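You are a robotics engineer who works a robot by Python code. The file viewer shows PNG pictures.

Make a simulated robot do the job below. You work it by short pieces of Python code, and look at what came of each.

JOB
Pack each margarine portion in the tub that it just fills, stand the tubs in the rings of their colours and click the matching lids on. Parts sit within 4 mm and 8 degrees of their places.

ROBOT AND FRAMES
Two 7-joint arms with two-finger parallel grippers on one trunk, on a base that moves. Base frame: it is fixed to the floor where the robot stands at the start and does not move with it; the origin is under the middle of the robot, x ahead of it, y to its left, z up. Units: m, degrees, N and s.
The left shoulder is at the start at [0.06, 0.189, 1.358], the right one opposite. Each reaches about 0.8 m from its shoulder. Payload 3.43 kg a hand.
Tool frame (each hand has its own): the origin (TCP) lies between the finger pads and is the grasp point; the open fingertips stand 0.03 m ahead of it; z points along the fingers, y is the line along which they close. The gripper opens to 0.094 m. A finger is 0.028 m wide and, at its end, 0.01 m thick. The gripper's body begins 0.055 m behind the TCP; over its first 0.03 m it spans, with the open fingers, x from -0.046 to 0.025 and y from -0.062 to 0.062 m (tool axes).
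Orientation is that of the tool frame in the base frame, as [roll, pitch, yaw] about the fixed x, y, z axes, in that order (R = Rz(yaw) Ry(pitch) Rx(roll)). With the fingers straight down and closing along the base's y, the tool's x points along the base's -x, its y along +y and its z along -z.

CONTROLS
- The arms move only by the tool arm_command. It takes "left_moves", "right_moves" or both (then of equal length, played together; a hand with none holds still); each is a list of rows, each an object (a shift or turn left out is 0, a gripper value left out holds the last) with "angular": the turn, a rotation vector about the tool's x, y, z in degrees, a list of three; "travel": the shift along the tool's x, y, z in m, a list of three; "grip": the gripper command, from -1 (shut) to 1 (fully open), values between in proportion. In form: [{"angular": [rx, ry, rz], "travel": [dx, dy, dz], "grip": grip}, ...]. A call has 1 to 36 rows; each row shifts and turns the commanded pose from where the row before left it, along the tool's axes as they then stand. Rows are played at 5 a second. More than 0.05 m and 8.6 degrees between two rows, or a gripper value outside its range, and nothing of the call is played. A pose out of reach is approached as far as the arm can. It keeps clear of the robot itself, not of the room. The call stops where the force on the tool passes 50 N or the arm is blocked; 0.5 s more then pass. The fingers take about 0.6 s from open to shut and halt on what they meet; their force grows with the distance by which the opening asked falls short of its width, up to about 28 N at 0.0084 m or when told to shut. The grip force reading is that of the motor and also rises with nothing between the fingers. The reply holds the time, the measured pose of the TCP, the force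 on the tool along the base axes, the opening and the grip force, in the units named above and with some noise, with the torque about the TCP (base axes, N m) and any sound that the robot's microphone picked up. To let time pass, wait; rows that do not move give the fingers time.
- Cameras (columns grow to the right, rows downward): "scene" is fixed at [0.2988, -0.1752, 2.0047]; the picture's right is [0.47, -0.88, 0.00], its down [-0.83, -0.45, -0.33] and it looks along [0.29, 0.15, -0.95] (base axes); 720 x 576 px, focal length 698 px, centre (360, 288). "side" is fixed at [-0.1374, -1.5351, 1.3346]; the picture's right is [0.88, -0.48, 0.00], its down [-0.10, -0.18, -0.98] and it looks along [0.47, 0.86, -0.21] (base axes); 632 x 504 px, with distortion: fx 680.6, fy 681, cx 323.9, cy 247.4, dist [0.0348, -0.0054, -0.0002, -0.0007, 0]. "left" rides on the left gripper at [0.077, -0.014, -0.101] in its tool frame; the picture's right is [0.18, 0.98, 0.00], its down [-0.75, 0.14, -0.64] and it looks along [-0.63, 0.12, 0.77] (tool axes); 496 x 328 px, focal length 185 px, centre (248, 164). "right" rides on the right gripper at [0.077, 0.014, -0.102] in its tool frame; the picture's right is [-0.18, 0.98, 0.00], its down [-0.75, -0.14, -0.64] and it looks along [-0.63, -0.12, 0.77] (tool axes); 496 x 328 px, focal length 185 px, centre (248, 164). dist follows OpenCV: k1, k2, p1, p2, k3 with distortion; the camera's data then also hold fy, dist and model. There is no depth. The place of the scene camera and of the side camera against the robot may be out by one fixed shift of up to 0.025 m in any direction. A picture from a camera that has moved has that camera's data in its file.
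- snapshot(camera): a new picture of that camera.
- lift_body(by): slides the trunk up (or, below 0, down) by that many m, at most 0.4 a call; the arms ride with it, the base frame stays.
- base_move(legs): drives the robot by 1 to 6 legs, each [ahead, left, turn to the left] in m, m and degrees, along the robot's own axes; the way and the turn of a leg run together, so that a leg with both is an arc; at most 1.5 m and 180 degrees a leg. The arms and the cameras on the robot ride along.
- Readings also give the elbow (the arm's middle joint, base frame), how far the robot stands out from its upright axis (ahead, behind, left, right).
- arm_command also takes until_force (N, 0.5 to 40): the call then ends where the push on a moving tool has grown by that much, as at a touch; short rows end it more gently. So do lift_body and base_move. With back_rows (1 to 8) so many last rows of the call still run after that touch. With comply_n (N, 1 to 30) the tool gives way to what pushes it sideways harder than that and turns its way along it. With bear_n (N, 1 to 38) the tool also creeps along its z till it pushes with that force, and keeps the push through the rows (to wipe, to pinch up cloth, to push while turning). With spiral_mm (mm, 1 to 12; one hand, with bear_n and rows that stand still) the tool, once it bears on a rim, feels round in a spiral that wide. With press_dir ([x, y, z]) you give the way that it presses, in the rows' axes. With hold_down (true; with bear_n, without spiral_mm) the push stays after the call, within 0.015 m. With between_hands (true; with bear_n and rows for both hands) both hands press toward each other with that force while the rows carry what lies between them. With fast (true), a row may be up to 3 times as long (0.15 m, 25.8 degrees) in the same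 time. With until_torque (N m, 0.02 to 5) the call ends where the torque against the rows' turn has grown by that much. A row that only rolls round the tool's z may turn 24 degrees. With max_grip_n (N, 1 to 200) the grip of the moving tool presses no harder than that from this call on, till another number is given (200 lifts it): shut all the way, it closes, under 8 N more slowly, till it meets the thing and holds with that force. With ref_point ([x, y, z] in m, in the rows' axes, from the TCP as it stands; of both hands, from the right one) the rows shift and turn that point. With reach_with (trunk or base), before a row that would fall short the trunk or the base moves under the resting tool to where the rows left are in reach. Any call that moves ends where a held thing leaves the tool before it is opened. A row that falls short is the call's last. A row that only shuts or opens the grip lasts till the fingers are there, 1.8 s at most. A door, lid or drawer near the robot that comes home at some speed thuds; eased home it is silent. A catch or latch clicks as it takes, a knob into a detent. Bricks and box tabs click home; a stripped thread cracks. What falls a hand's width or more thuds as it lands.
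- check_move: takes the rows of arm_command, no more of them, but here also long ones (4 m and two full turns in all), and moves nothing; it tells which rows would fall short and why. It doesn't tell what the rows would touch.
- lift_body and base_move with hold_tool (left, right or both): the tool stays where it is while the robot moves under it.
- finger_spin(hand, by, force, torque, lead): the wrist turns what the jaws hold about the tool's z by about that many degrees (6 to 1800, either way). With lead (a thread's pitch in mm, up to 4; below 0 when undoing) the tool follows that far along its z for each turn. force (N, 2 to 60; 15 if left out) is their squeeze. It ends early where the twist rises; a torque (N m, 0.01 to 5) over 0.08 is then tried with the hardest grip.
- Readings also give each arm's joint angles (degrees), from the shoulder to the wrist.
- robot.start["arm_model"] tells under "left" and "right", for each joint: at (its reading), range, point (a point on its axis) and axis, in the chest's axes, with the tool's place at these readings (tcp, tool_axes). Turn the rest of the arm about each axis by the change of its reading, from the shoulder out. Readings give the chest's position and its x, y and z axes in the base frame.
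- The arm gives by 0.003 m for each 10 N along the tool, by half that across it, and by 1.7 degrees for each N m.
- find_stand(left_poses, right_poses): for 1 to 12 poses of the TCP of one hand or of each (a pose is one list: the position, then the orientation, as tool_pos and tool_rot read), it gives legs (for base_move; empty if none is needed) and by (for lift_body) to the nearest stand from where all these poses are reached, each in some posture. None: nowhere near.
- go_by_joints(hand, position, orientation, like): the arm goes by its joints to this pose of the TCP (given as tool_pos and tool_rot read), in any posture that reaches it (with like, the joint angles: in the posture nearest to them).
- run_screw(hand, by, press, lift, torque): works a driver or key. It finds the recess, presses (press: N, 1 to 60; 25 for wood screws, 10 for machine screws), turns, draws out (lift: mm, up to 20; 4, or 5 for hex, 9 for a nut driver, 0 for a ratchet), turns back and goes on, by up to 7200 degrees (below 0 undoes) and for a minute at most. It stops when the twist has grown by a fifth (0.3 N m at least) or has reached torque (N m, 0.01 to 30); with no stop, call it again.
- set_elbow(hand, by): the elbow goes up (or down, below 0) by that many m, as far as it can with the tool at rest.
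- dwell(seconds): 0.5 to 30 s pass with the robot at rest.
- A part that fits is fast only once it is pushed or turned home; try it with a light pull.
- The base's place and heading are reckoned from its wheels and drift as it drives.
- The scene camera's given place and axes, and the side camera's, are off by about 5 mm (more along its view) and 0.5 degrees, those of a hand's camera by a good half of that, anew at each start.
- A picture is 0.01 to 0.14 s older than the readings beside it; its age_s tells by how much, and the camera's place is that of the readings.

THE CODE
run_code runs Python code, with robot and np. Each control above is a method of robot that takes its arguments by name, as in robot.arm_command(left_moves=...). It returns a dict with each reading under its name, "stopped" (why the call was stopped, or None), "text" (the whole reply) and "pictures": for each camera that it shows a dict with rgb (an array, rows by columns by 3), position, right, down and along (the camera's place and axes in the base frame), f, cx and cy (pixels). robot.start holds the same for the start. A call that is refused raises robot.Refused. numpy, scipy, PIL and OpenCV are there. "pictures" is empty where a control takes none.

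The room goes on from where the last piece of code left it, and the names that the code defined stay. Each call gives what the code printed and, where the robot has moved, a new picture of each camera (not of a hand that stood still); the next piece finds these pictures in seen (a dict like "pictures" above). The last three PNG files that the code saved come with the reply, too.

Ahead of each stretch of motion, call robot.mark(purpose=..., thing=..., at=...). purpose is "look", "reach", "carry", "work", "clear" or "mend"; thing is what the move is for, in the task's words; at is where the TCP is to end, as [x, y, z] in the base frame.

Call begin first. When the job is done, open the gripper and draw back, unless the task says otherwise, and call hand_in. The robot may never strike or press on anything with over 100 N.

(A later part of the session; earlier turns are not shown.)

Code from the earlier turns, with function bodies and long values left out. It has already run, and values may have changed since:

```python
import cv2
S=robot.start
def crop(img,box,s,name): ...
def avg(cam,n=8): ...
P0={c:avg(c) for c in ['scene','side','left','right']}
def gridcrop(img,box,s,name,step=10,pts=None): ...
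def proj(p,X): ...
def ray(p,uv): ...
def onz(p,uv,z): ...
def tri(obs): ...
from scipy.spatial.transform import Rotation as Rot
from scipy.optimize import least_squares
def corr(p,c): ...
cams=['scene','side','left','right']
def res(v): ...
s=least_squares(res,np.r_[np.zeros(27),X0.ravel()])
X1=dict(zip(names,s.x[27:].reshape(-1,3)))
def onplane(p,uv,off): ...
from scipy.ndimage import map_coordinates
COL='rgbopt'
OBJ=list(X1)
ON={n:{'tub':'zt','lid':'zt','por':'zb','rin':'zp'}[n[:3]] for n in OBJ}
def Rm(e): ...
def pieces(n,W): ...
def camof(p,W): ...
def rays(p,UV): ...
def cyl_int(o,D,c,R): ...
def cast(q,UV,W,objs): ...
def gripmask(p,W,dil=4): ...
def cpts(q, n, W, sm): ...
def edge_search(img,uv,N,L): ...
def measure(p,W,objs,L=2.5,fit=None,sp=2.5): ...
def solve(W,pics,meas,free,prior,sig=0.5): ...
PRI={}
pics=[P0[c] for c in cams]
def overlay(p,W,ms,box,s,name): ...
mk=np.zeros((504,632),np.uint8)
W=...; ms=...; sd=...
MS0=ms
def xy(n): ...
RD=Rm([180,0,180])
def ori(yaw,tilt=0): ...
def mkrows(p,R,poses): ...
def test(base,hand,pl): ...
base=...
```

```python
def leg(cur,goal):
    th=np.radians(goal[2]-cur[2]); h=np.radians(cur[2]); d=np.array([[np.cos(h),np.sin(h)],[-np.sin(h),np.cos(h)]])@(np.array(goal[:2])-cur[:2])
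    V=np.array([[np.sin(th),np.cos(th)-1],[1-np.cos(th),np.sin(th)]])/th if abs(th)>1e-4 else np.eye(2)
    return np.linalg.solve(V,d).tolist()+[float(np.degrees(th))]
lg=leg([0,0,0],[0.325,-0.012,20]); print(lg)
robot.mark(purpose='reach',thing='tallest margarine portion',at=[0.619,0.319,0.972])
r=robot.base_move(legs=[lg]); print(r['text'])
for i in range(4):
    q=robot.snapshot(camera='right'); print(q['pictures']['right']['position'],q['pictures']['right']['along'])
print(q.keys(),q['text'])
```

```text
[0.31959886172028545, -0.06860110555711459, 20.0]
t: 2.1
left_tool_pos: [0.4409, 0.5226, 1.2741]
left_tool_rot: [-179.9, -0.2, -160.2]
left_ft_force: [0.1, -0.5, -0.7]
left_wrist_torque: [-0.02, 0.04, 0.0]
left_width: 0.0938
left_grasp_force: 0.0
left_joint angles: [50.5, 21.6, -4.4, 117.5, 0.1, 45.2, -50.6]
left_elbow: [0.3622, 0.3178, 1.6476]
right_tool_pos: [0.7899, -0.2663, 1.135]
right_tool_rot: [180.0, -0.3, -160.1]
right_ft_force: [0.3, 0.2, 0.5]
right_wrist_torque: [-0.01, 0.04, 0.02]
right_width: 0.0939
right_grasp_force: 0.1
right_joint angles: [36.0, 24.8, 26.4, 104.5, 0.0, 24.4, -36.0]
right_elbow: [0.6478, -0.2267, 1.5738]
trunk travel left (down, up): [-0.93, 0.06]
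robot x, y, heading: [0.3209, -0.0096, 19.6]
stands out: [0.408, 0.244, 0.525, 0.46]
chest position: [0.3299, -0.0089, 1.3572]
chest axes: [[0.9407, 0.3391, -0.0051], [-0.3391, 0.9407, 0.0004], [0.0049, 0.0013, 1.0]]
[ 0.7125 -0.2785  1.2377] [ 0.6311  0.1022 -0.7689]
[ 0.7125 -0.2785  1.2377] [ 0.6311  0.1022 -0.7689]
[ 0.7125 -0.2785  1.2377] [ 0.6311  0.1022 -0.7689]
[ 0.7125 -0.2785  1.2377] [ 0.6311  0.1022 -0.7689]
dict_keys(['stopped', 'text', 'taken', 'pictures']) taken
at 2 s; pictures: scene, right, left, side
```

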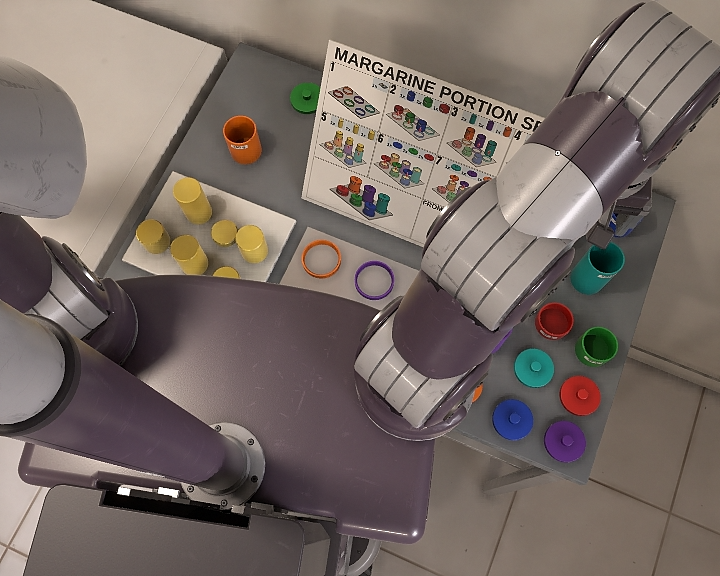

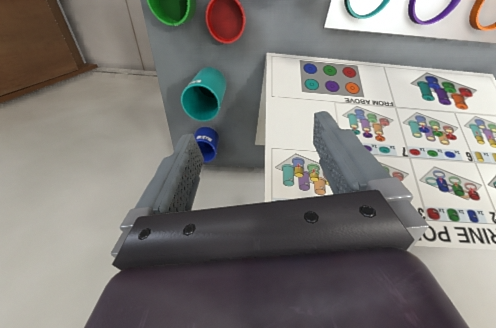

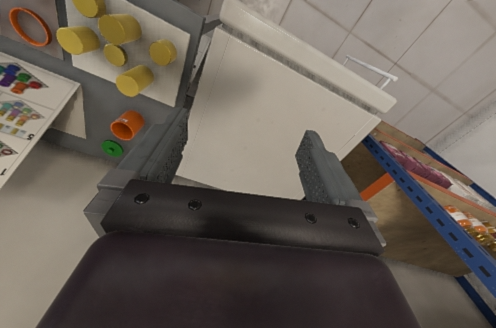

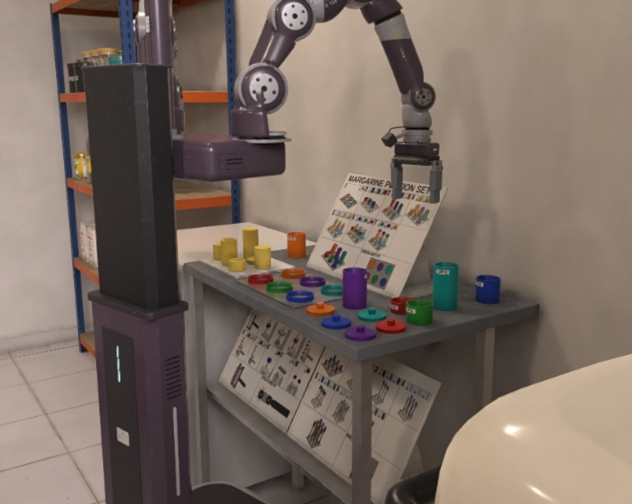

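```python
def pieces(n,W):
    z=W[ON[n]]; k=n[:3]
    if k=='tub': return [(W['Rt'],0,z,z+W[n[:5]+'.h'])]
    if k=='por': return [(W['Rp'],0,z,z+W[n[:5]+'.h'])]
    if k=='lid': return [(W['Rl'],0,z,z+W['Hl']),(W['Rk'],0,z+W['Hl'],z+W['Hk'])]
    return [(W['Rro'],W['Rri'],z,z+W['Hr'])]
GL=['zt','zb','zp','Rt','Rp','Rl','Hl','Rk','Hk','Rro','Rri','Hr']
def linearize(p,V,robust=1.2,sig=0.5):
    ms=p['ms']; c=p['name']
    def rp(V,ms):
        q=camof(p,V); return [(((proj(q,cpts(q,n,V,sm)[0])-e)*N).sum(1)+V['bias.'+c])/sig for n,sm,e,N in ms]
    keys=GL+['bias.'+c]+['%s.%d'%(c,j) for j in range(6)]
    if c in('scene','side'): keys+=['sh.%d'%j for j in range(3)]
    keys+=[k for k in V if k.split('.')[0] in (p.get('id'),p.get('fr'))]
    keys+=[ON[m[0]] for m in ms if ON[m[0]] not in GL]
    r0=rp(V,ms); r=np.concatenate(r0); st=np.cumsum([0]+[len(a) for a in r0]); cols=[]
    for f in keys:
        U=dict(V);U[f]+=1e-5; cols.append((np.concatenate(rp(U,ms))-r)/1e-5)
    for k,m in enumerate(ms):
        for f in [m[0]+'.x',m[0]+'.y',m[0][:5]+'.h']:
            if f in V:
                U=dict(V);U[f]+=1e-5; col=np.zeros(len(r)); col[st[k]:st[k+1]]=(rp(U,[m])[0]-r0[k])/1e-5; cols.append(col); keys.append(f)
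    w=1/np.sqrt(1+(r/robust)**2); J=np.array(cols).T*w[:,None]
    p['lin']=(keys,J.T@J,J.T@(r*w),np.array([V[k] for k in keys])); p['mad']=float(np.median(abs(r))*sig); p['n']=len(r)
def gsolve():
    global W,SD
    K=list(W); ix={k:i for i,k in enumerate(K)}; x=np.array([W[k] for k in K],float)
    pr=np.array([PRI.get(k,(W[k],0.01)) for k in K],float); A=np.diag(1/pr[:,1]**2); g=(x-pr[:,0])/pr[:,1]**2
    for p in PICS+EXTRA:
        if 'lin' not in p: continue
        ks,H,b,x0=p['lin']; i=[ix[k] for k in ks]; A[np.ix_(i,i)]+=H; g[i]+=b+H@(x[i]-x0)
    C=np.linalg.inv(A); x=x-C@g; W=dict(zip(K,map(float,x))); SD=dict(zip(K,np.sqrt(np.diag(C))))
PICS=list(pics); EXTRA=[]; NP=[0]
def newid(p):
    NP[0]+=1; p['id']='pic%d'%NP[0]
    for j in range(6): k='%s.%d'%(p['id'],j); W[k]=0.; PRI[k]=(0,0.0004 if j<3 else np.radians(0.08))
for p,m in zip(pics,MS0):
    p['ms']=m; p['objs']=list(OBJ)
    if p['name'] in('left','right'): newid(p)
for j,sg in((0,.006),(1,.006),(5,.012)): W['fr0.%d'%j]=0.; PRI['fr0.%d'%j]=(0,sg)
for p in PICS: linearize(p,W)
FR='fr1'; LAST=r; HELD={'left':None,'right':None}
def grab(hand,n=3):
    p=avg(hand,n); p['name']=hand; p['cx']-=.5; p['cy']-=.5
    if hand in HELD: p.update(tcp=np.array(LAST[hand+'_tool_pos']),rot=LAST[hand+'_tool_rot'],width=LAST[hand+'_width'],fr=FR,held=HELD[hand])
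    return p
def addpics(ps,Ls=(4,3,2.5,2),fit=None):
    for p in ps:
        if p['name'] in HELD: newid(p)
        p['objs']=list(OBJ); PICS.append(p)
    for L in Ls:
        for p in ps: p['ms']=measure(p,W,p['objs'],L,fit=fit)
        for rb in(4,1.2):
            for p in ps:
                if p['ms']: linearize(p,W,rb)
            gsolve()
    for p in ps: print(p['name'],p.get('id'),'mad',round(p.get('mad',0),2),p.get('n'),'pose res',np.array([W.get('%s.%d'%(p.get('id'),j),0) for j in range(6)]),[(m[0],len(m[1])) for m in p['ms']])
def relin():
    for p in PICS:
        if p['ms']: linearize(p,W)
    gsolve()
def report(names=()):
    for c in('left','right'): print(c,np.array([W['%s.%d'%(c,j)] for j in range(6)]),np.array([SD['%s.%d'%(c,j)] for j in range(3)]))
    print({k:round(W[k],4) for k in GL+[k for k in W if k[:2]=='fr']})
    for n in names: print(n,xy(n),round(SD[n+'.x'],4),round(SD[n+'.y'],4))
def show(p,name,box=(0,0,496,230),s=3): overlay(p,W,p['ms'],box,s,name)
ps=[grab('right'),grab('left')]; addpics(ps); relin(); report(['por_t','tub_t'])
show(ps[0],'a.png'); show(ps[1],'b.png')
```

```text
right pic3 mad 0.18 295 pose res [-0.      0.0001 -0.0002  0.0004  0.0002 -0.0001] [('ring_t', 43), ('ring_p', 51), ('ring_o', 35), ('tub_r', 42), ('tub_g', 29), ('tub_t', 70), ('tub_b', 25)]
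left pic4 mad 0.19 312 pose res [ 0.     -0.0001 -0.0002 -0.0004  0.0007 -0.0002] [('ring_o', 82), ('tub_o', 18), ('por_t', 43), ('por_p', 41), ('por_o', 43), ('por_b', 38), ('por_g', 14), ('por_r', 24), ('lid_g', 9)]
left [ 0.0007  0.0018 -0.002  -0.0014  0.0001 -0.0004] [0.0017 0.0016 0.0016]
right [-0.0006 -0.0015  0.0022  0.0033 -0.0048 -0.002 ] [0.0015 0.0015 0.0015]
{'zt': 0.861, 'zb': 0.8699, 'zp': 0.8651, 'Rt': 0.0283, 'Rp': 0.0226, 'Rl': 0.0317, 'Hl': 0.0067, 'Rk': 0.0074, 'Hk': 0.0197, 'Rro': 0.0335, 'Rri': 0.03, 'Hr': 0.0101, 'fr0.0': -0.0023, 'fr0.1': 0.0027, 'fr0.5': 0.0011}
por_t [0.6172 0.3219] 0.0014 0.0014
tub_t [ 0.8309 -0.3342] 0.0015 0.0016
at 2 s; pictures: a.png, b.png
```

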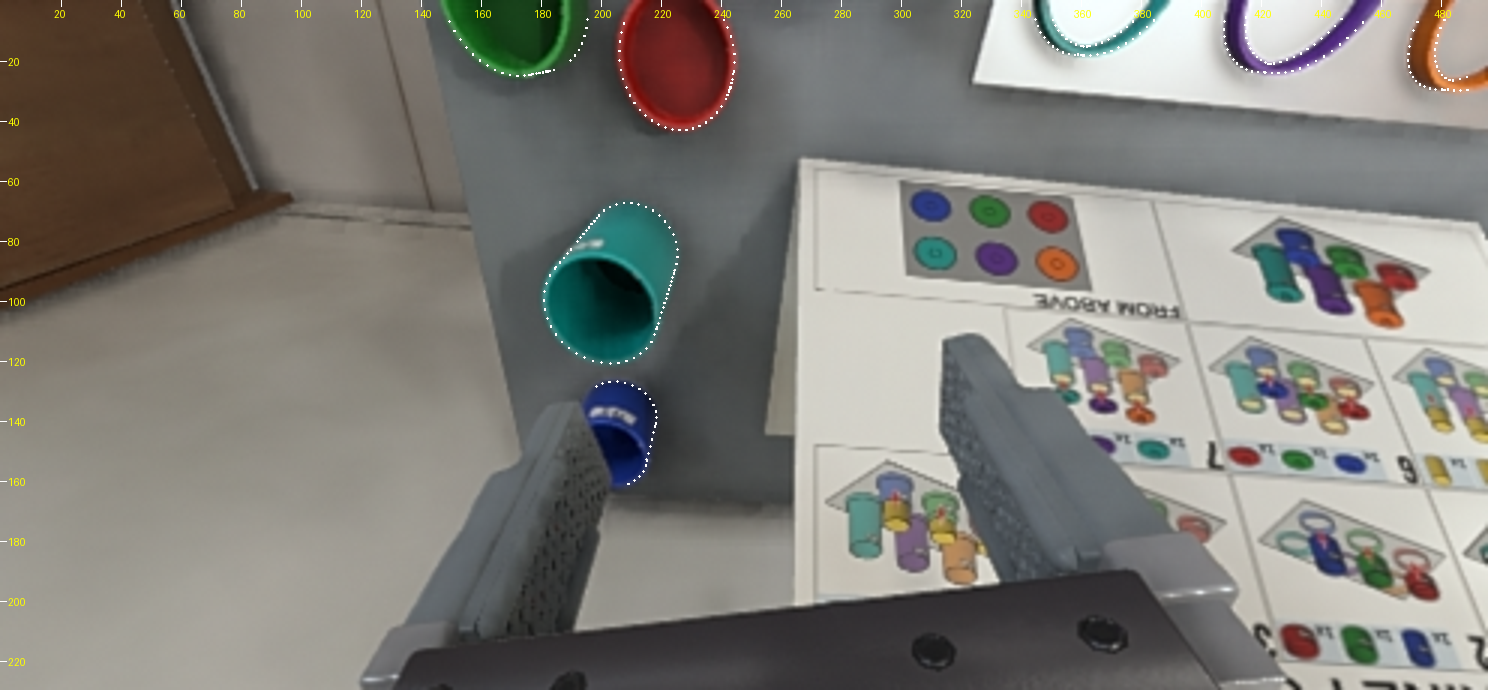

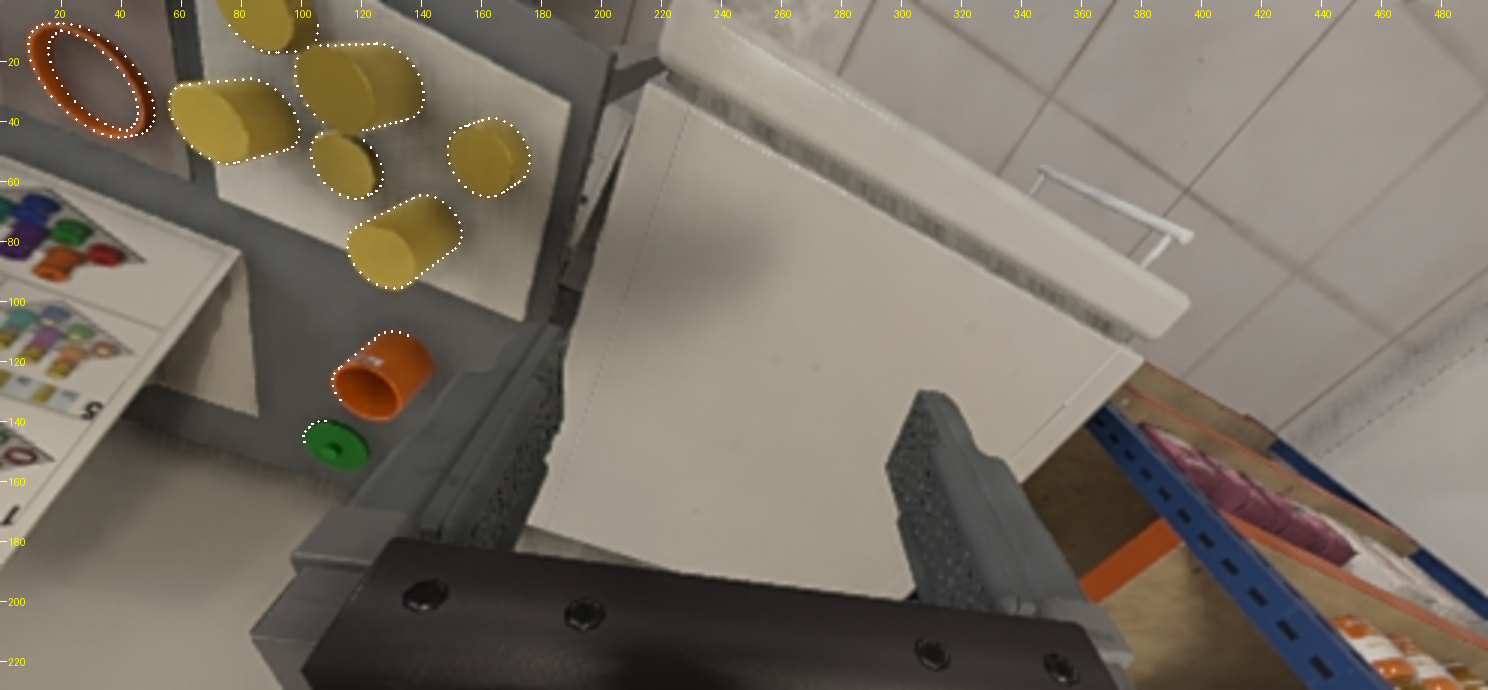

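```python
def toolcam(p,W):
    q=camof(dict(p,fr=None,id='none'),W); R=Rm(p['rot']); t=dict(q); t['position']=R.T@(q['position']-p['tcp'])
    for k in['right','down','along']: t[k]=R.T@q[k]
    return t
for p,nm in zip(ps,['a.png','b.png']):
    t=toolcam(p,W); print(t['position'],Rm(p['rot']).T@(p['position']-p['tcp']))
    P=[]
    for sg in(-1,1):
        P+=[[x,sg*.047,.03] for x in np.linspace(-.014,.014,8)]+[[x,sg*.047,z] for x in(-.014,.014) for z in np.linspace(-.05,.03,17)]+[[.014,sg*y,.03] for y in np.linspace(.047,.057,6)]
    gridcrop(p['rgb'],(140,100,360,215),6.5,nm,pts=proj(t,np.array(P)))
ps_side=grab('side',6)
q=camof(ps_side,W); p=ps[0]
gridcrop(ps_side['rgb'],(375,120,455,210),11,'c.png',pts=proj(q,p['tcp']+np.array(P)@Rm(p['rot']).T))
```

```text
[ 0.0773  0.0142 -0.0997] [ 0.0775  0.0149 -0.1023]
[ 0.0764 -0.0131 -0.104 ] [ 0.0763 -0.0137 -0.1013]
at 2 s; pictures: a.png, b.png, c.png
```

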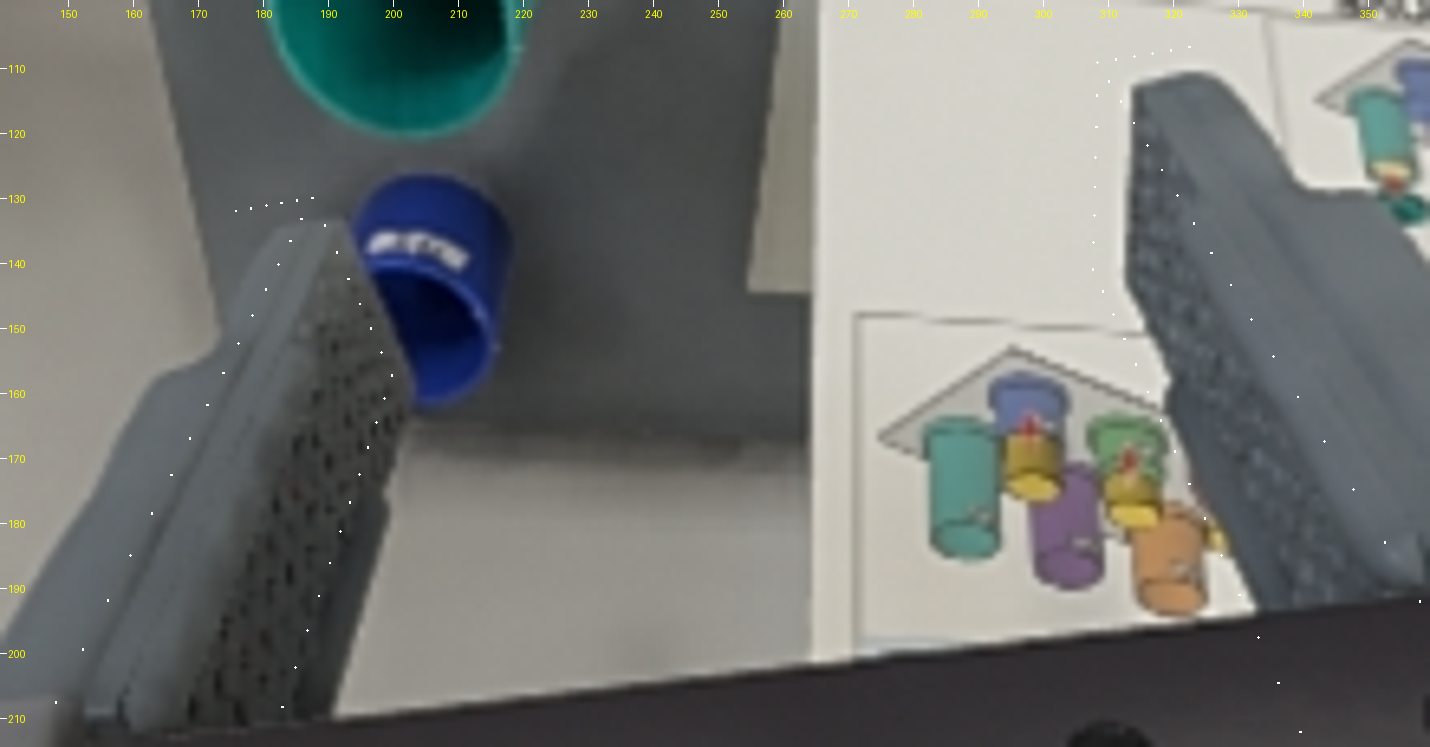

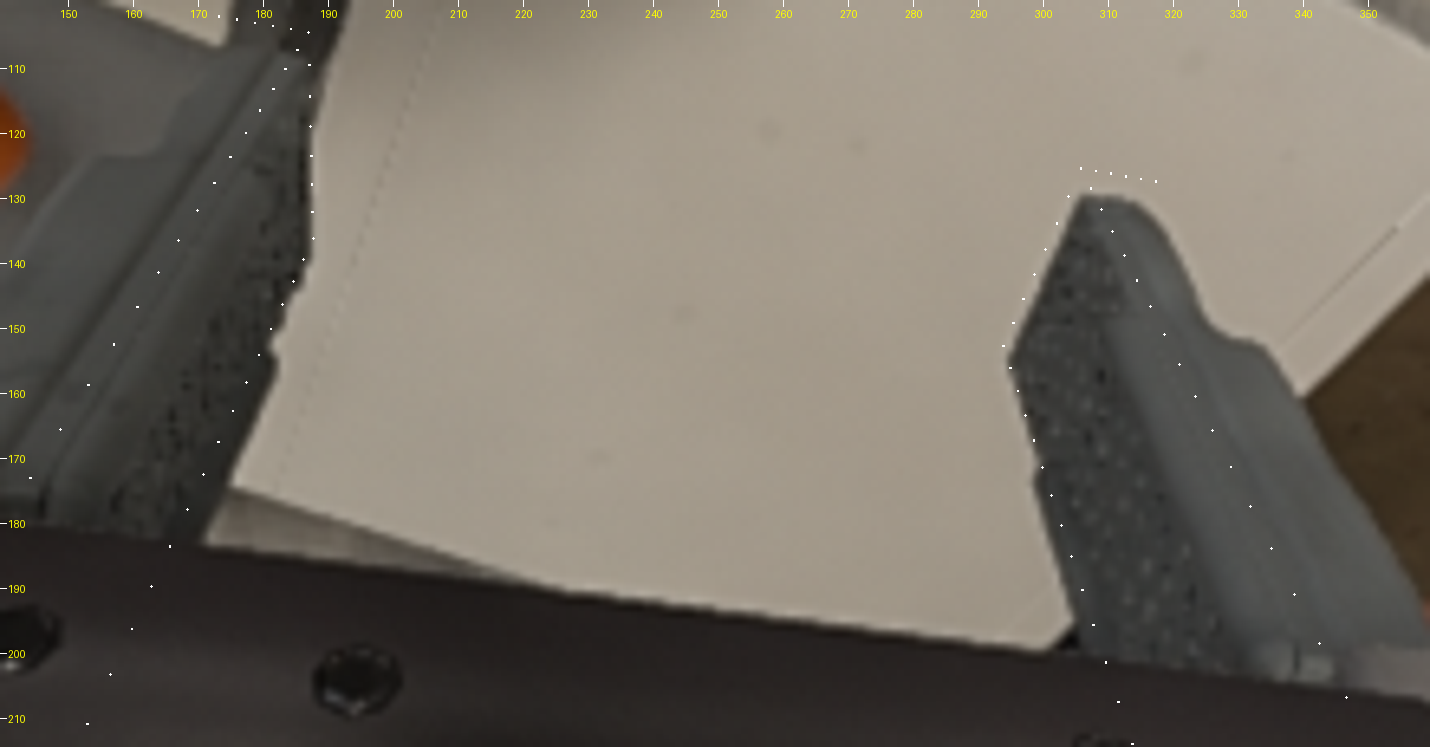

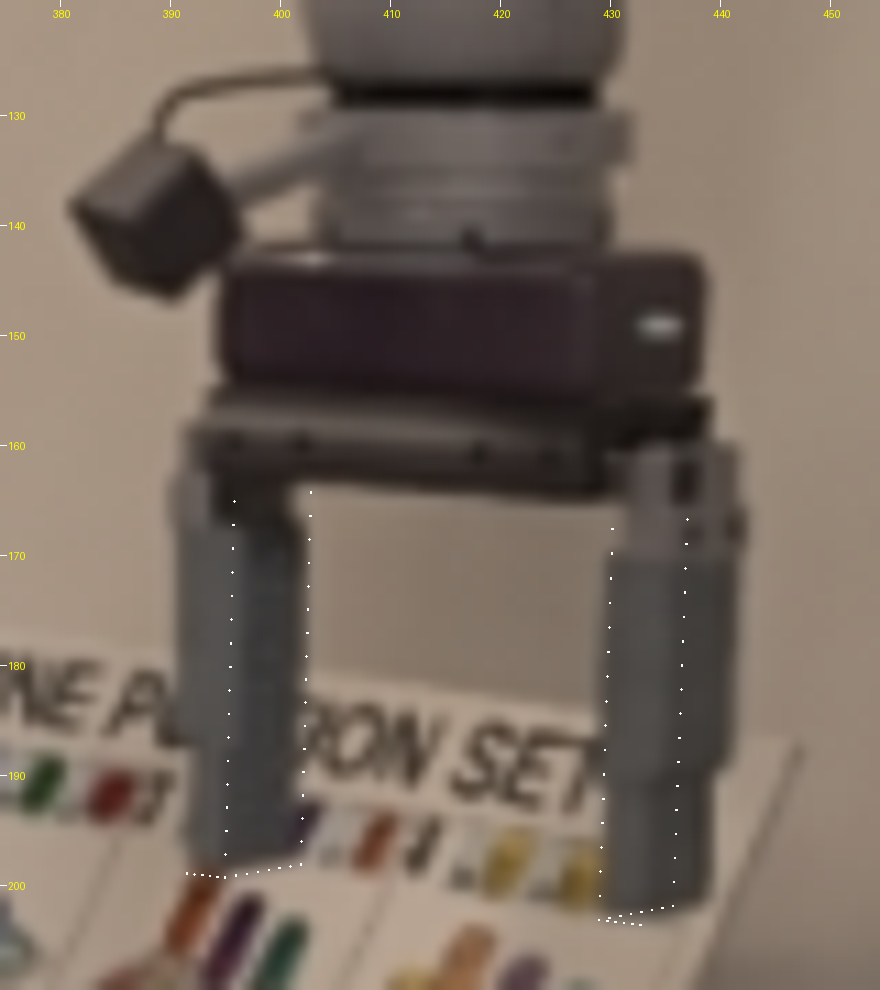

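```python
FO={'right':[(193.5,133.3),(203.3,159.5),(313.5,112.3),(312.3,143.3),(144.5,233.5),(188.7,229.7),(311,217),(367.5,211.3)],
    'left':[(186.7,108.5),(187.2,139),(305.7,129.2),(294.3,155),(141.5,198),(194.3,204.3),(310.5,218),(353.5,223)]}
for k,v,sg in[('g.a',.012,.002),('g.z',.0297,.0006),('g.x0',0,.0004),('g.w',.047,.0004),('g.sx',.024,.005),('g.sz',-.06,.005),('g.y1',.022,.005),('g.y2',.04,.005)]: W[k]=v; PRI[k]=(v,sg)
def gres(V,p):
    w=V['g.w']; P=[[V['g.x0']+sx*V['g.a'],sy*w,V['g.z']] for sy in(-1,1) for sx in(1,-1)]+[[V['g.sx'],y,V['g.sz']] for y in(-V['g.y2'],-V['g.y1'],V['g.y1'],V['g.y2'])]
    return ((proj(toolcam(p,V),np.array(P))-FO[p['name']])/np.array([.5]*4+[1]*4)[:,None]).ravel()
def nominal(hand):
    L=[p for p in PICS if p['name']==hand]; t=dict(L[0]); t['tcp']=np.zeros(3); t['rot']=[0,0,0]
    t['position']=np.mean([Rm(p['rot']).T@(p['position']-p['tcp']) for p in L],0)
    for k in['right','down','along']: t[k]=np.mean([Rm(p['rot']).T@p[k] for p in L],0)
    return t
def glin():
    EXTRA[:2]=[{},{}]
    for i,h in enumerate(['left','right']):
        p=nominal(h); keys=[k for k in W if k.split('.')[0] in('g',h)]; r=gres(W,p); J=[]
        for f in keys: U=dict(W);U[f]+=1e-6; J.append((gres(U,p)-r)/1e-6)
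        J=np.array(J).T; EXTRA[i]['lin']=(keys,J.T@J,J.T@r,np.array([W[k] for k in keys])); EXTRA[i]['r']=r
for i in range(4): glin(); gsolve()
relin(); glin(); gsolve()
print([e['r'].round(1) for e in EXTRA],{k:round(W[k],4) for k in W if k[:2]=='g.'}); report(['por_t','tub_t'])
for p in PICS[2:]: print(p['name'],Rm(p['rot']).T@(p['position']-p['tcp']),Rm(p['rot']).T@p['along'],p['mad'],np.array([W['%s.%d'%(p['id'],j)] for j in range(6)]))
```

```text
[array([ 0.3,  0.1,  0.7, -0.4, -0.3, -0.1, -0.5,  0.5, -0.4,  0.4, -0. ,  0.2,  0.3, -0.3,  0.1, -0.5]), array([-2.1,  0. ,  1.1, -0.2,  0.3,  0.5,  0.3, -0.7,  0.1,  0.5,  0.3, -0.2, -0. , -0. , -0.3, -0.1])] {'g.a': 0.0135, 'g.z': 0.0296, 'g.x0': -0.0001, 'g.w': 0.047, 'g.sx': 0.0231, 'g.sz': -0.0623, 'g.y1': 0.0216, 'g.y2': 0.0393}
left [ 0.0019  0.0004 -0.0022 -0.0011 -0.001  -0.0001] [0.0003 0.0005 0.001 ]
right [-0.0036 -0.0031  0.0017  0.0036 -0.0055 -0.0016] [0.0002 0.0005 0.001 ]
{'zt': 0.8589, 'zb': 0.8677, 'zp': 0.8629, 'Rt': 0.0284, 'Rp': 0.0227, 'Rl': 0.0318, 'Hl': 0.0067, 'Rk': 0.0074, 'Hk': 0.0198, 'Rro': 0.0336, 'Rri': 0.0301, 'Hr': 0.0101, 'fr0.0': -0.0029, 'fr0.1': 0.002, 'fr0.5': 0.0011}
por_t [0.6163 0.321 ] 0.0008 0.0006
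tub_t [ 0.8302 -0.3377] 0.0009 0.0006
left [ 0.0769 -0.0157 -0.1   ] [-0.6296  0.12    0.7676] 0.19038498596770403 [-0.      0.0001  0.0003  0.0001 -0.001   0.0002]
right [ 0.0772  0.0138 -0.1011] [-0.631  -0.1213  0.7661] 0.14443032251894075 [-0.     -0.0001  0.0001 -0.001   0.0005 -0.0002]
right [ 0.0775  0.0149 -0.1023] [-0.6322 -0.1187  0.7656] 0.1742916266164698 [ 0.      0.0001 -0.0003  0.0006  0.0001 -0.0002]
left [ 0.0763 -0.0137 -0.1013] [-0.6308  0.1209  0.7664] 0.1820973271342648 [ 0.     -0.0001 -0.0001 -0.0005  0.0006 -0.0004]
at 2 s; pictures: none, as the robot has not moved
```

```python
NOM={'left':np.array([0.077,-0.014,-0.101]),'right':np.array([0.077,0.014,-0.102])}
def nominal(hand):
    L=[p for p in PICS if p['name']==hand]; t=dict(L[0]); t['tcp']=np.zeros(3); t['rot']=[0,0,0]
    t['position']=np.mean([Rm(p['rot']).T@(p['position']-p['tcp']) for p in L]+[NOM[hand]]*2,0)
    for k in['right','down','along']: t[k]=np.mean([Rm(p['rot']).T@p[k] for p in L],0)
    return t
def G(w): return float(np.clip(2*w/0.094-1,-1,1))
def path(P,yaw0,yaw1,vmax=0.042,acc=0.012,dec=0.009,rad=0.04,grip=None,g0=None,gspan=(0.15,0.8),yspan=(0.1,0.85)):
    P=[np.array(a,float) for a in P]; D=[P[0]]
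    for a,b,c in zip(P,P[1:],P[2:]):
        l1=np.linalg.norm(b-a);l2=np.linalg.norm(c-b); s0=b+(a-b)/l1*min(rad,l1*.5); s1=b+(c-b)/l2*min(rad,l2*.5)
        D+=[(1-t)**2*s0+2*t*(1-t)*b+t*t*s1 for t in np.linspace(0,1,12)]
    D=np.array(D+[P[-1]]); s=np.r_[0,np.cumsum(np.linalg.norm(np.diff(D,axis=0),axis=1))]; Lt=s[-1]
    u=np.linspace(0,Lt,2001); um=(u[1:]+u[:-1])/2; v=np.minimum(vmax,np.minimum(np.sqrt(2*acc*um),np.sqrt(2*dec*(Lt-um)))); T=np.r_[0,np.cumsum(np.diff(u)/v)]
    n=int(max(np.ceil(T[-1]),np.ceil(abs(yaw1-yaw0)/3.5))); su=np.interp(np.arange(1,n+1)/n*T[-1],T,u); out=[]
    for x in su:
        f=np.clip((x/Lt-yspan[0])/(yspan[1]-yspan[0]),0,1); g=None
        if grip is not None: g=grip if g0 is None else g0+(grip-g0)*np.clip((x/Lt-gspan[0])/(gspan[1]-gspan[0]),0,1)
        out.append((np.array([np.interp(x,s,D[:,k]) for k in range(3)]),ori(yaw0+(yaw1-yaw0)*f),g))
    return out
def campose(hand):
    p=robot.snapshot(camera=hand)['pictures'][hand]; t=nominal(hand); A=np.stack([p[k] for k in['right','down','along']],1); B=np.stack([t[k] for k in['right','down','along']],1)
    R=Rot.from_matrix(A@B.T).as_matrix(); return p['position']-R@t['position'],R
def yawof(R): return float(np.degrees(np.arctan2(-R[1,0],-R[0,0])))
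CMD={h:campose(h) for h in HELD}
def brief(r,h):
    print('stopped',r['stopped'],'| t',r['t'],h,np.array(r[h+'_tool_pos']),r[h+'_tool_rot'],'F',r[h+'_ft_force'],'T',r[h+'_wrist_torque'],'w',r[h+'_width'],r[h+'_grasp_force'],'J',r[h+'_joint angles'],'chest',r['chest position'])
    for k in r:
        if k not in S and k!='arm_model': print('   ',k,r[k])
def play(h,poses,check=True,**kw):
    global LAST
    rows=mkrows(*CMD[h],poses)
    if check:
        t=robot.check_move(**{h+'_moves':rows})['text']
        if 'every row' not in t: raise RuntimeError(t)
    LAST=robot.arm_command(**{h+'_moves':rows},**kw); brief(LAST,h); m=campose(h)
    print('   aim',poses[-1][0],'got',m[0],'err mm',((m[0]-poses[-1][0])*1000).round(1),'deg',np.degrees(Rot.from_matrix(m[1]@poses[-1][1].T).as_rotvec()).round(2),'rows',len(rows))
    CMD[h]=m
    return LAST
top=W['zb']+W['por_t.h']
robot.mark(purpose='reach',thing='tallest margarine portion',at=[*xy('por_t'),top+0.016])
play('right',path([CMD['right'][0],[0.71,-0.02,1.10],[*xy('por_t'),top+0.06]],yawof(CMD['right'][1]),40,rad=0.15,grip=G(0.066),g0=1))
p=grab('right'); addpics([p]); glin(); relin(); report(['por_t','tub_t']); show(p,'a.png')
```

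```text
stopped None | t 6.9 right [0.6167 0.3218 1.0172] [-179.9, 0.1, -139.9] F [0.0, -0.2, 0.5] T [-0.02, -0.03, -0.01] w 0.065 0.0 J [-50.7, 68.8, 13.4, 56.2, -0.1, 41.6, 30.7] chest [0.3246, -0.0057, 1.3584]
    right joints allow a turn about the tool's z of [140.0, -200.0]
   aim [0.6163 0.321  1.0168] got [0.6163 0.3212 1.0175] err mm [0.  0.2 0.8] deg [-0.05 -0.11  0.15] rows 19
right pic5 mad 0.21 376 pose res [-0.0001  0.0002 -0.0004 -0.0004  0.0009 -0.0003] [('ring_o', 61), ('por_t', 87), ('por_p', 18), ('por_o', 57), ('por_b', 85), ('por_r', 68)]
left [ 0.0014  0.0004 -0.002  -0.0016 -0.0008  0.0002] [0.0003 0.0005 0.001 ]
right [-0.0034 -0.0032  0.0018  0.0042 -0.0057 -0.0012] [0.0002 0.0005 0.001 ]
{'zt': 0.859, 'zb': 0.8683, 'zp': 0.8632, 'Rt': 0.0286, 'Rp': 0.023, 'Rl': 0.032, 'Hl': 0.0069, 'Rk': 0.0075, 'Hk': 0.02, 'Rro': 0.0338, 'Rri': 0.03, 'Hr': 0.0103, 'fr0.0': -0.0029, 'fr0.1': 0.0025, 'fr0.5': 0.0006}
por_t [0.6162 0.3209] 0.0007 0.0005
tub_t [ 0.8299 -0.3374] 0.0008 0.0006
at 7 s; pictures: scene, right, side, a.png
```

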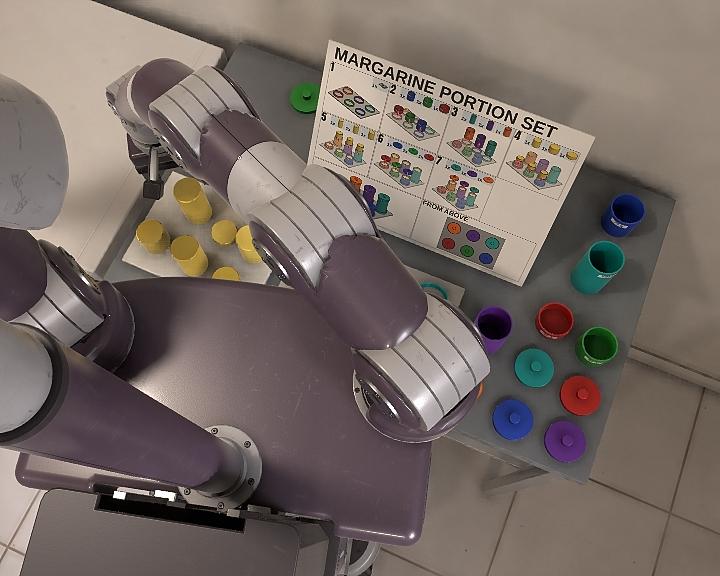

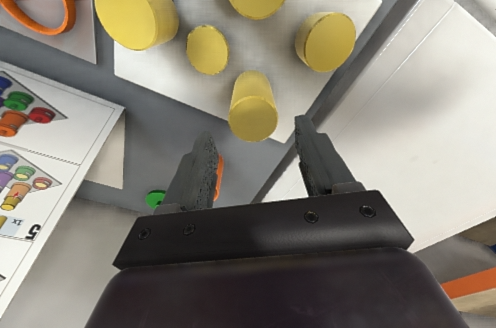

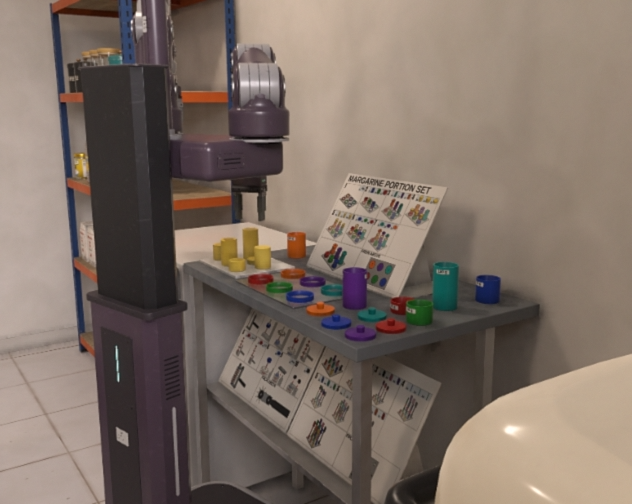

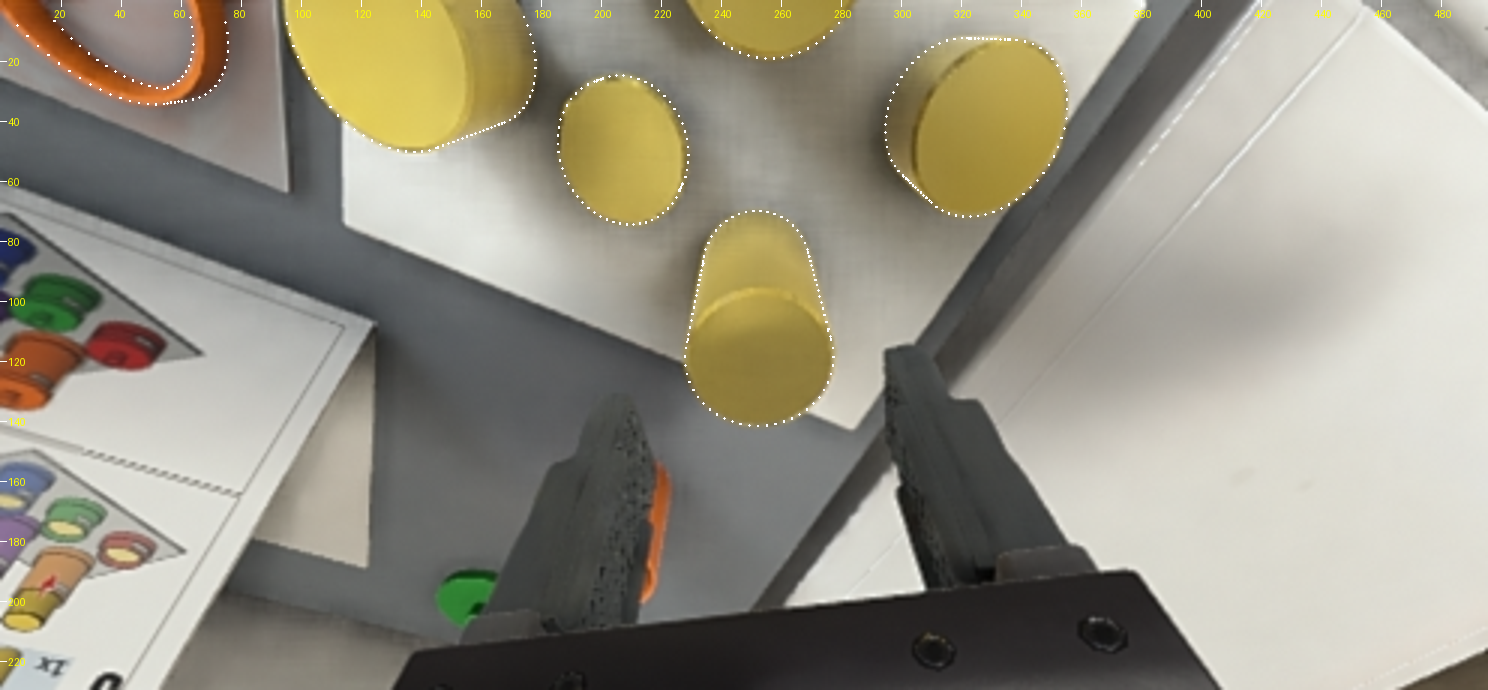

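```python
def hold(poses,g,n=1): return poses+[(poses[-1][0],poses[-1][1],g)]*n
top=W['zb']+W['por_t.h']
play('right',hold(path([CMD['right'][0],[*xy('por_t'),top+0.0155]],40,40),-1),max_grip_n=12)
p=grab('right'); gridcrop(p['rgb'],(150,60,370,220),5,'a.png')
```

```text
stopped None | t 9.5 right [0.6155 0.3198 0.974 ] [-179.9, 0.1, -140.3] F [-0.8, -0.4, 0.5] T [-0.05, 0.04, 0.01] w 0.0465 10.9 J [-50.7, 76.5, 12.6, 50.6, -0.2, 40.1, 31.1] chest [0.3245, -0.0058, 1.3584]
    right joints allow a turn about the tool's z of [140.0, -200.0]
   aim [0.6162 0.3209 0.9729] got [0.6163 0.3213 0.9716] err mm [ 0.1  0.4 -1.3] deg [-0.03 -0.13 -0.32] rows 6
at 10 s; pictures: scene, right, side, a.png
```

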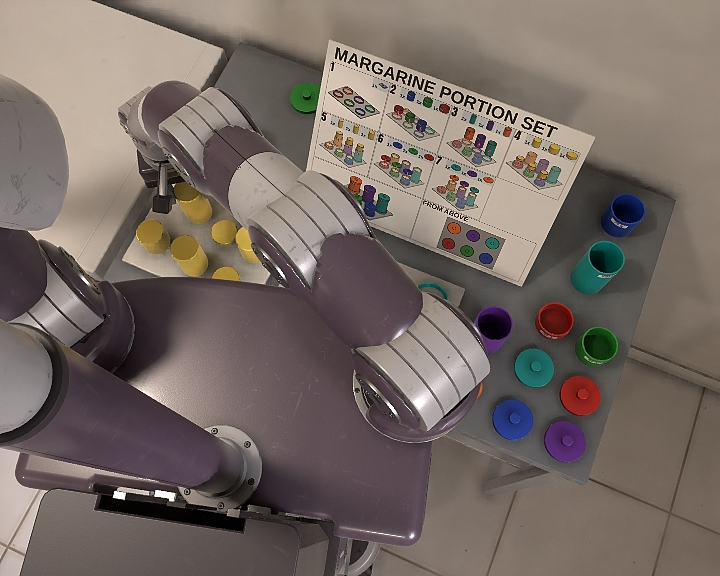

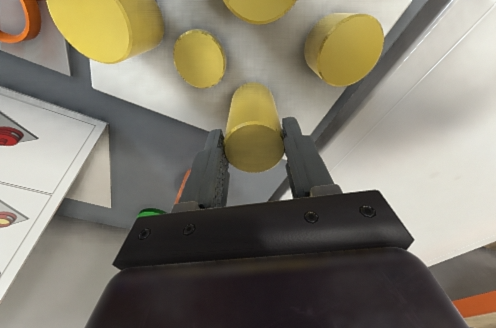

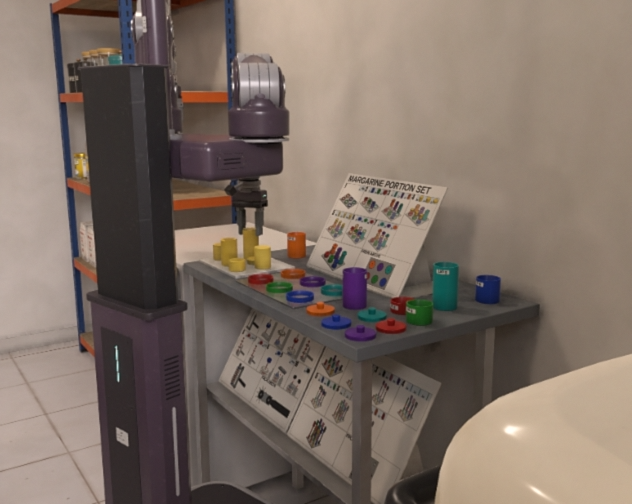

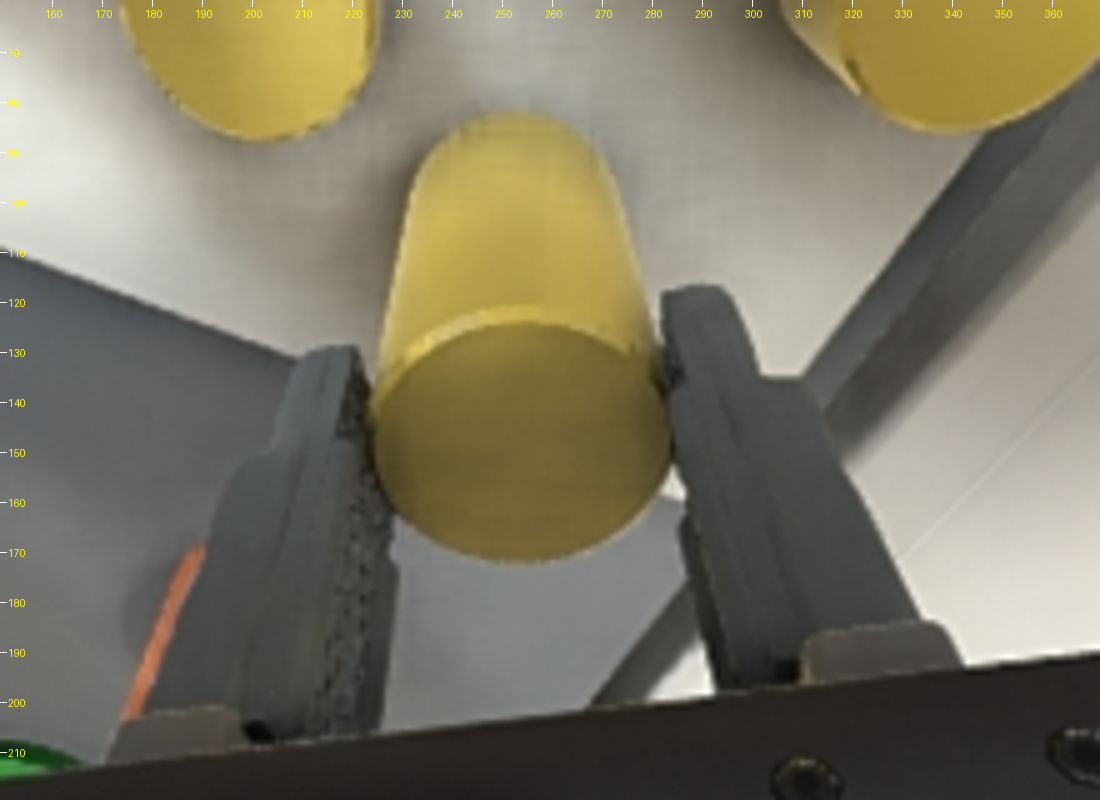

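```python
addpics([p],Ls=(2.5,2)); report(['por_t'])
def play(h,poses,check=True,gain=0.5,**kw):
    global LAST
    rows=mkrows(*CMD[h],poses)
    if check:
        t=robot.check_move(**{h+'_moves':rows})['text']
        if 'every row' not in t: raise RuntimeError(t)
    LAST=robot.arm_command(**{h+'_moves':rows},**kw); brief(LAST,h); after(h,poses[-1],gain,len(rows))
    return LAST
def after(h,goal,gain,n):
    m=campose(h); mp=0.6*m[0]+0.4*np.array(LAST[h+'_tool_pos']); e=mp-goal[0]; w=Rot.from_matrix(m[1]@goal[1].T).as_rotvec()
    print('   aim',goal[0],'cam-tcp',m[0],'err mm',(e*1000).round(1),'deg',np.degrees(w).round(2),'rows',n)
    if LAST['stopped'] or np.linalg.norm(e)>0.004: gain=1
    CMD[h]=(goal[0]+gain*e,Rot.from_rotvec(gain*w).as_matrix()@goal[1]); POSE[h]=(mp,m[1])
POSE=dict(CMD); GR={}
def take(h,n):
    pc=pieces(n,W); z=POSE[h][0][2]; R=pc[0][0]+.001; GR[h]=dict(n=n,drop=z-pc[0][2])
    HELD[h]=[[R*np.cos(a),R*np.sin(a),z-zz] for a in np.linspace(0,6.28,24) for zz in(pc[0][2],pc[0][3])]
    OBJ.remove(n); print('holding',n,GR[h])
def fit_held(p,h,name=None,tilt=True):
    # returns offset of the held thing's bottom centre in tool axes, and its lean
    n=GR[h]['n'][:5]+'H'; ON[n]='zH'; t=toolcam(dict(nominal(h),rgb=p['rgb']),W); m=gripmask(dict(p,held=None),W,dil=1)
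    v=np.array([0,0,GR[h]['drop'],0,0.]); v0=v.copy(); sg=np.array([.004,.002,.0015,.1 if tilt else 1e-4,.02 if tilt else 1e-4])
    V=dict(W); V.update({n+'.x':0,n+'.y':0,'zH':0,'bias.x':W['bias.'+h]}); V.update({'x.%d'%j:0 for j in range(6)})
    def cam(v):
        A=Rot.from_rotvec([v[4],v[3],0]).as_matrix()@RD; q=dict(t,name='x',id='none',fr=None,mask=m); q['position']=A.T@(t['position']-v[:3])
        for k in['right','down','along']: q[k]=A.T@t[k]
        return q
    for L in(5,3,2):
        ms=measure(cam(v),V,[n],L,sp=1.5); _,sm,e,N=ms[0]
        def f(v): q=cam(v); return np.r_[(((proj(q,cpts(q,n,V,sm)[0])-e)*N).sum(1)+V['bias.x'])/.5,(v-v0)/sg]
        s=least_squares(f,v,loss='soft_l1',x_scale=sg); v=s.x
    print('held: bottom offset mm',(v[:3]*1000).round(1),'expected drop',round(GR[h]['drop']*1000,1),'lean',np.degrees(v[3:]).round(1),'n',len(sm),'mad',np.median(abs(s.fun)).round(2))
    if name:
        q=cam(v); pts=list(proj(q,cpts(q,n,V,sm)[0]))
        if p.get('ms'): qq=camof(p,W); pts+=list(np.vstack([proj(qq,cpts(qq,a,W,b)[0]) for a,b,_,_ in p['ms']]))
        gridcrop(p['rgb'],(150,30,360,200),5.5,name,pts=pts)
    GR[h]['v']=v; return v
POSE['right']=(np.array([0.616,0.3207,0.9725]),CMD['right'][1]); CMD['right']=(np.array([0.6162,0.321,0.972]),CMD['right'][1])
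take('right','por_t'); fit_held(p,'right')
z=W['zt']+W['tub_t.h']+0.014+GR['right']['drop']; a=CMD['right'][0]
robot.mark(purpose='carry',thing='tallest margarine portion into the teal tub',at=[*xy('tub_t'),W['zt']+W['tub_t.h']+0.033])
play('right',path([a,[a[0],a[1],z],[0.685,0.0,z],[0.725,-0.28,z],[*xy('tub_t'),z]],40,0,rad=0.05,yspan=(0.15,0.85)))
p=grab('right'); addpics([p],Ls=(3,2)); report(['tub_t']); fit_held(p,'right','a.png')
gridcrop(grab('side')['rgb'],(400,170,510,320),7,'b.png')
```

```text
right pic6 mad 0.22 369 pose res [-0.0003 -0.0002  0.0003 -0.0017 -0.0001  0.0013] [('ring_o', 38), ('por_t', 60), ('por_p', 20), ('por_o', 64), ('por_b', 105), ('por_r', 82)]
left [ 0.0014  0.0004 -0.002  -0.0018 -0.0006  0.0004] [0.0002 0.0005 0.001 ]
right [-0.0034 -0.0031  0.0018  0.0047 -0.0057 -0.0015] [0.0002 0.0005 0.001 ]
{'zt': 0.8586, 'zb': 0.8682, 'zp': 0.8628, 'Rt': 0.0287, 'Rp': 0.0231, 'Rl': 0.032, 'Hl': 0.0069, 'Rk': 0.0075, 'Hk': 0.02, 'Rro': 0.0338, 'Rri': 0.03, 'Hr': 0.0102, 'fr0.0': -0.003, 'fr0.1': 0.003, 'fr0.5': -0.0}
por_t [0.6166 0.3211] 0.0006 0.0004
holding por_t {'n': 'por_t', 'drop': np.float64(0.10425334057753255)}
held: bottom offset mm [ -0.7  -0.1 102.6] expected drop 104.3 lean [-1.1  0.1] n 77 mad 0.21
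stopped None | t 15.3 right [ 0.8305 -0.3368  1.078 ] [180.0, -0.1, -179.9] F [-0.6, 0.4, -1.5] T [0.03, -0.04, -0.02] w 0.0464 10.6 J [43.5, 40.7, 27.1, 84.4, -0.1, 28.0, -23.7] chest [0.3238, -0.011, 1.3582]
    right joints allow a turn about the tool's z of [190.0, -140.0]
   aim [ 0.8299 -0.3375  1.0784] cam-tcp [ 0.8295 -0.3368  1.079 ] err mm [0.  0.7 0.2] deg [-0.05  0.19  0.27] rows 24
right pic7 mad 0.21 92 pose res [-0.0001  0.     -0.0002  0.0019 -0.0009 -0.0017] [('tub_r', 23), ('tub_g', 25), ('tub_t', 44)]
left [ 0.0014  0.0004 -0.0021 -0.0019 -0.0007  0.0004] [0.0002 0.0005 0.001 ]
right [-0.0034 -0.0032  0.0018  0.0044 -0.0054 -0.0009] [0.0002 0.0005 0.001 ]
{'zt': 0.8587, 'zb': 0.8683, 'zp': 0.8629, 'Rt': 0.0287, 'Rp': 0.0231, 'Rl': 0.032, 'Hl': 0.0068, 'Rk': 0.0075, 'Hk': 0.02, 'Rro': 0.0338, 'Rri': 0.03, 'Hr': 0.0102, 'fr0.0': -0.0031, 'fr0.1': 0.0027, 'fr0.5': 0.0004}
tub_t [ 0.8299 -0.3374] 0.0007 0.0004
held: bottom offset mm [  0.7   0.2 100.7] expected drop 104.3 lean [-0.9  0.2] n 75 mad 0.22
at 15 s; pictures: scene, right, side, a.png, b.png
```

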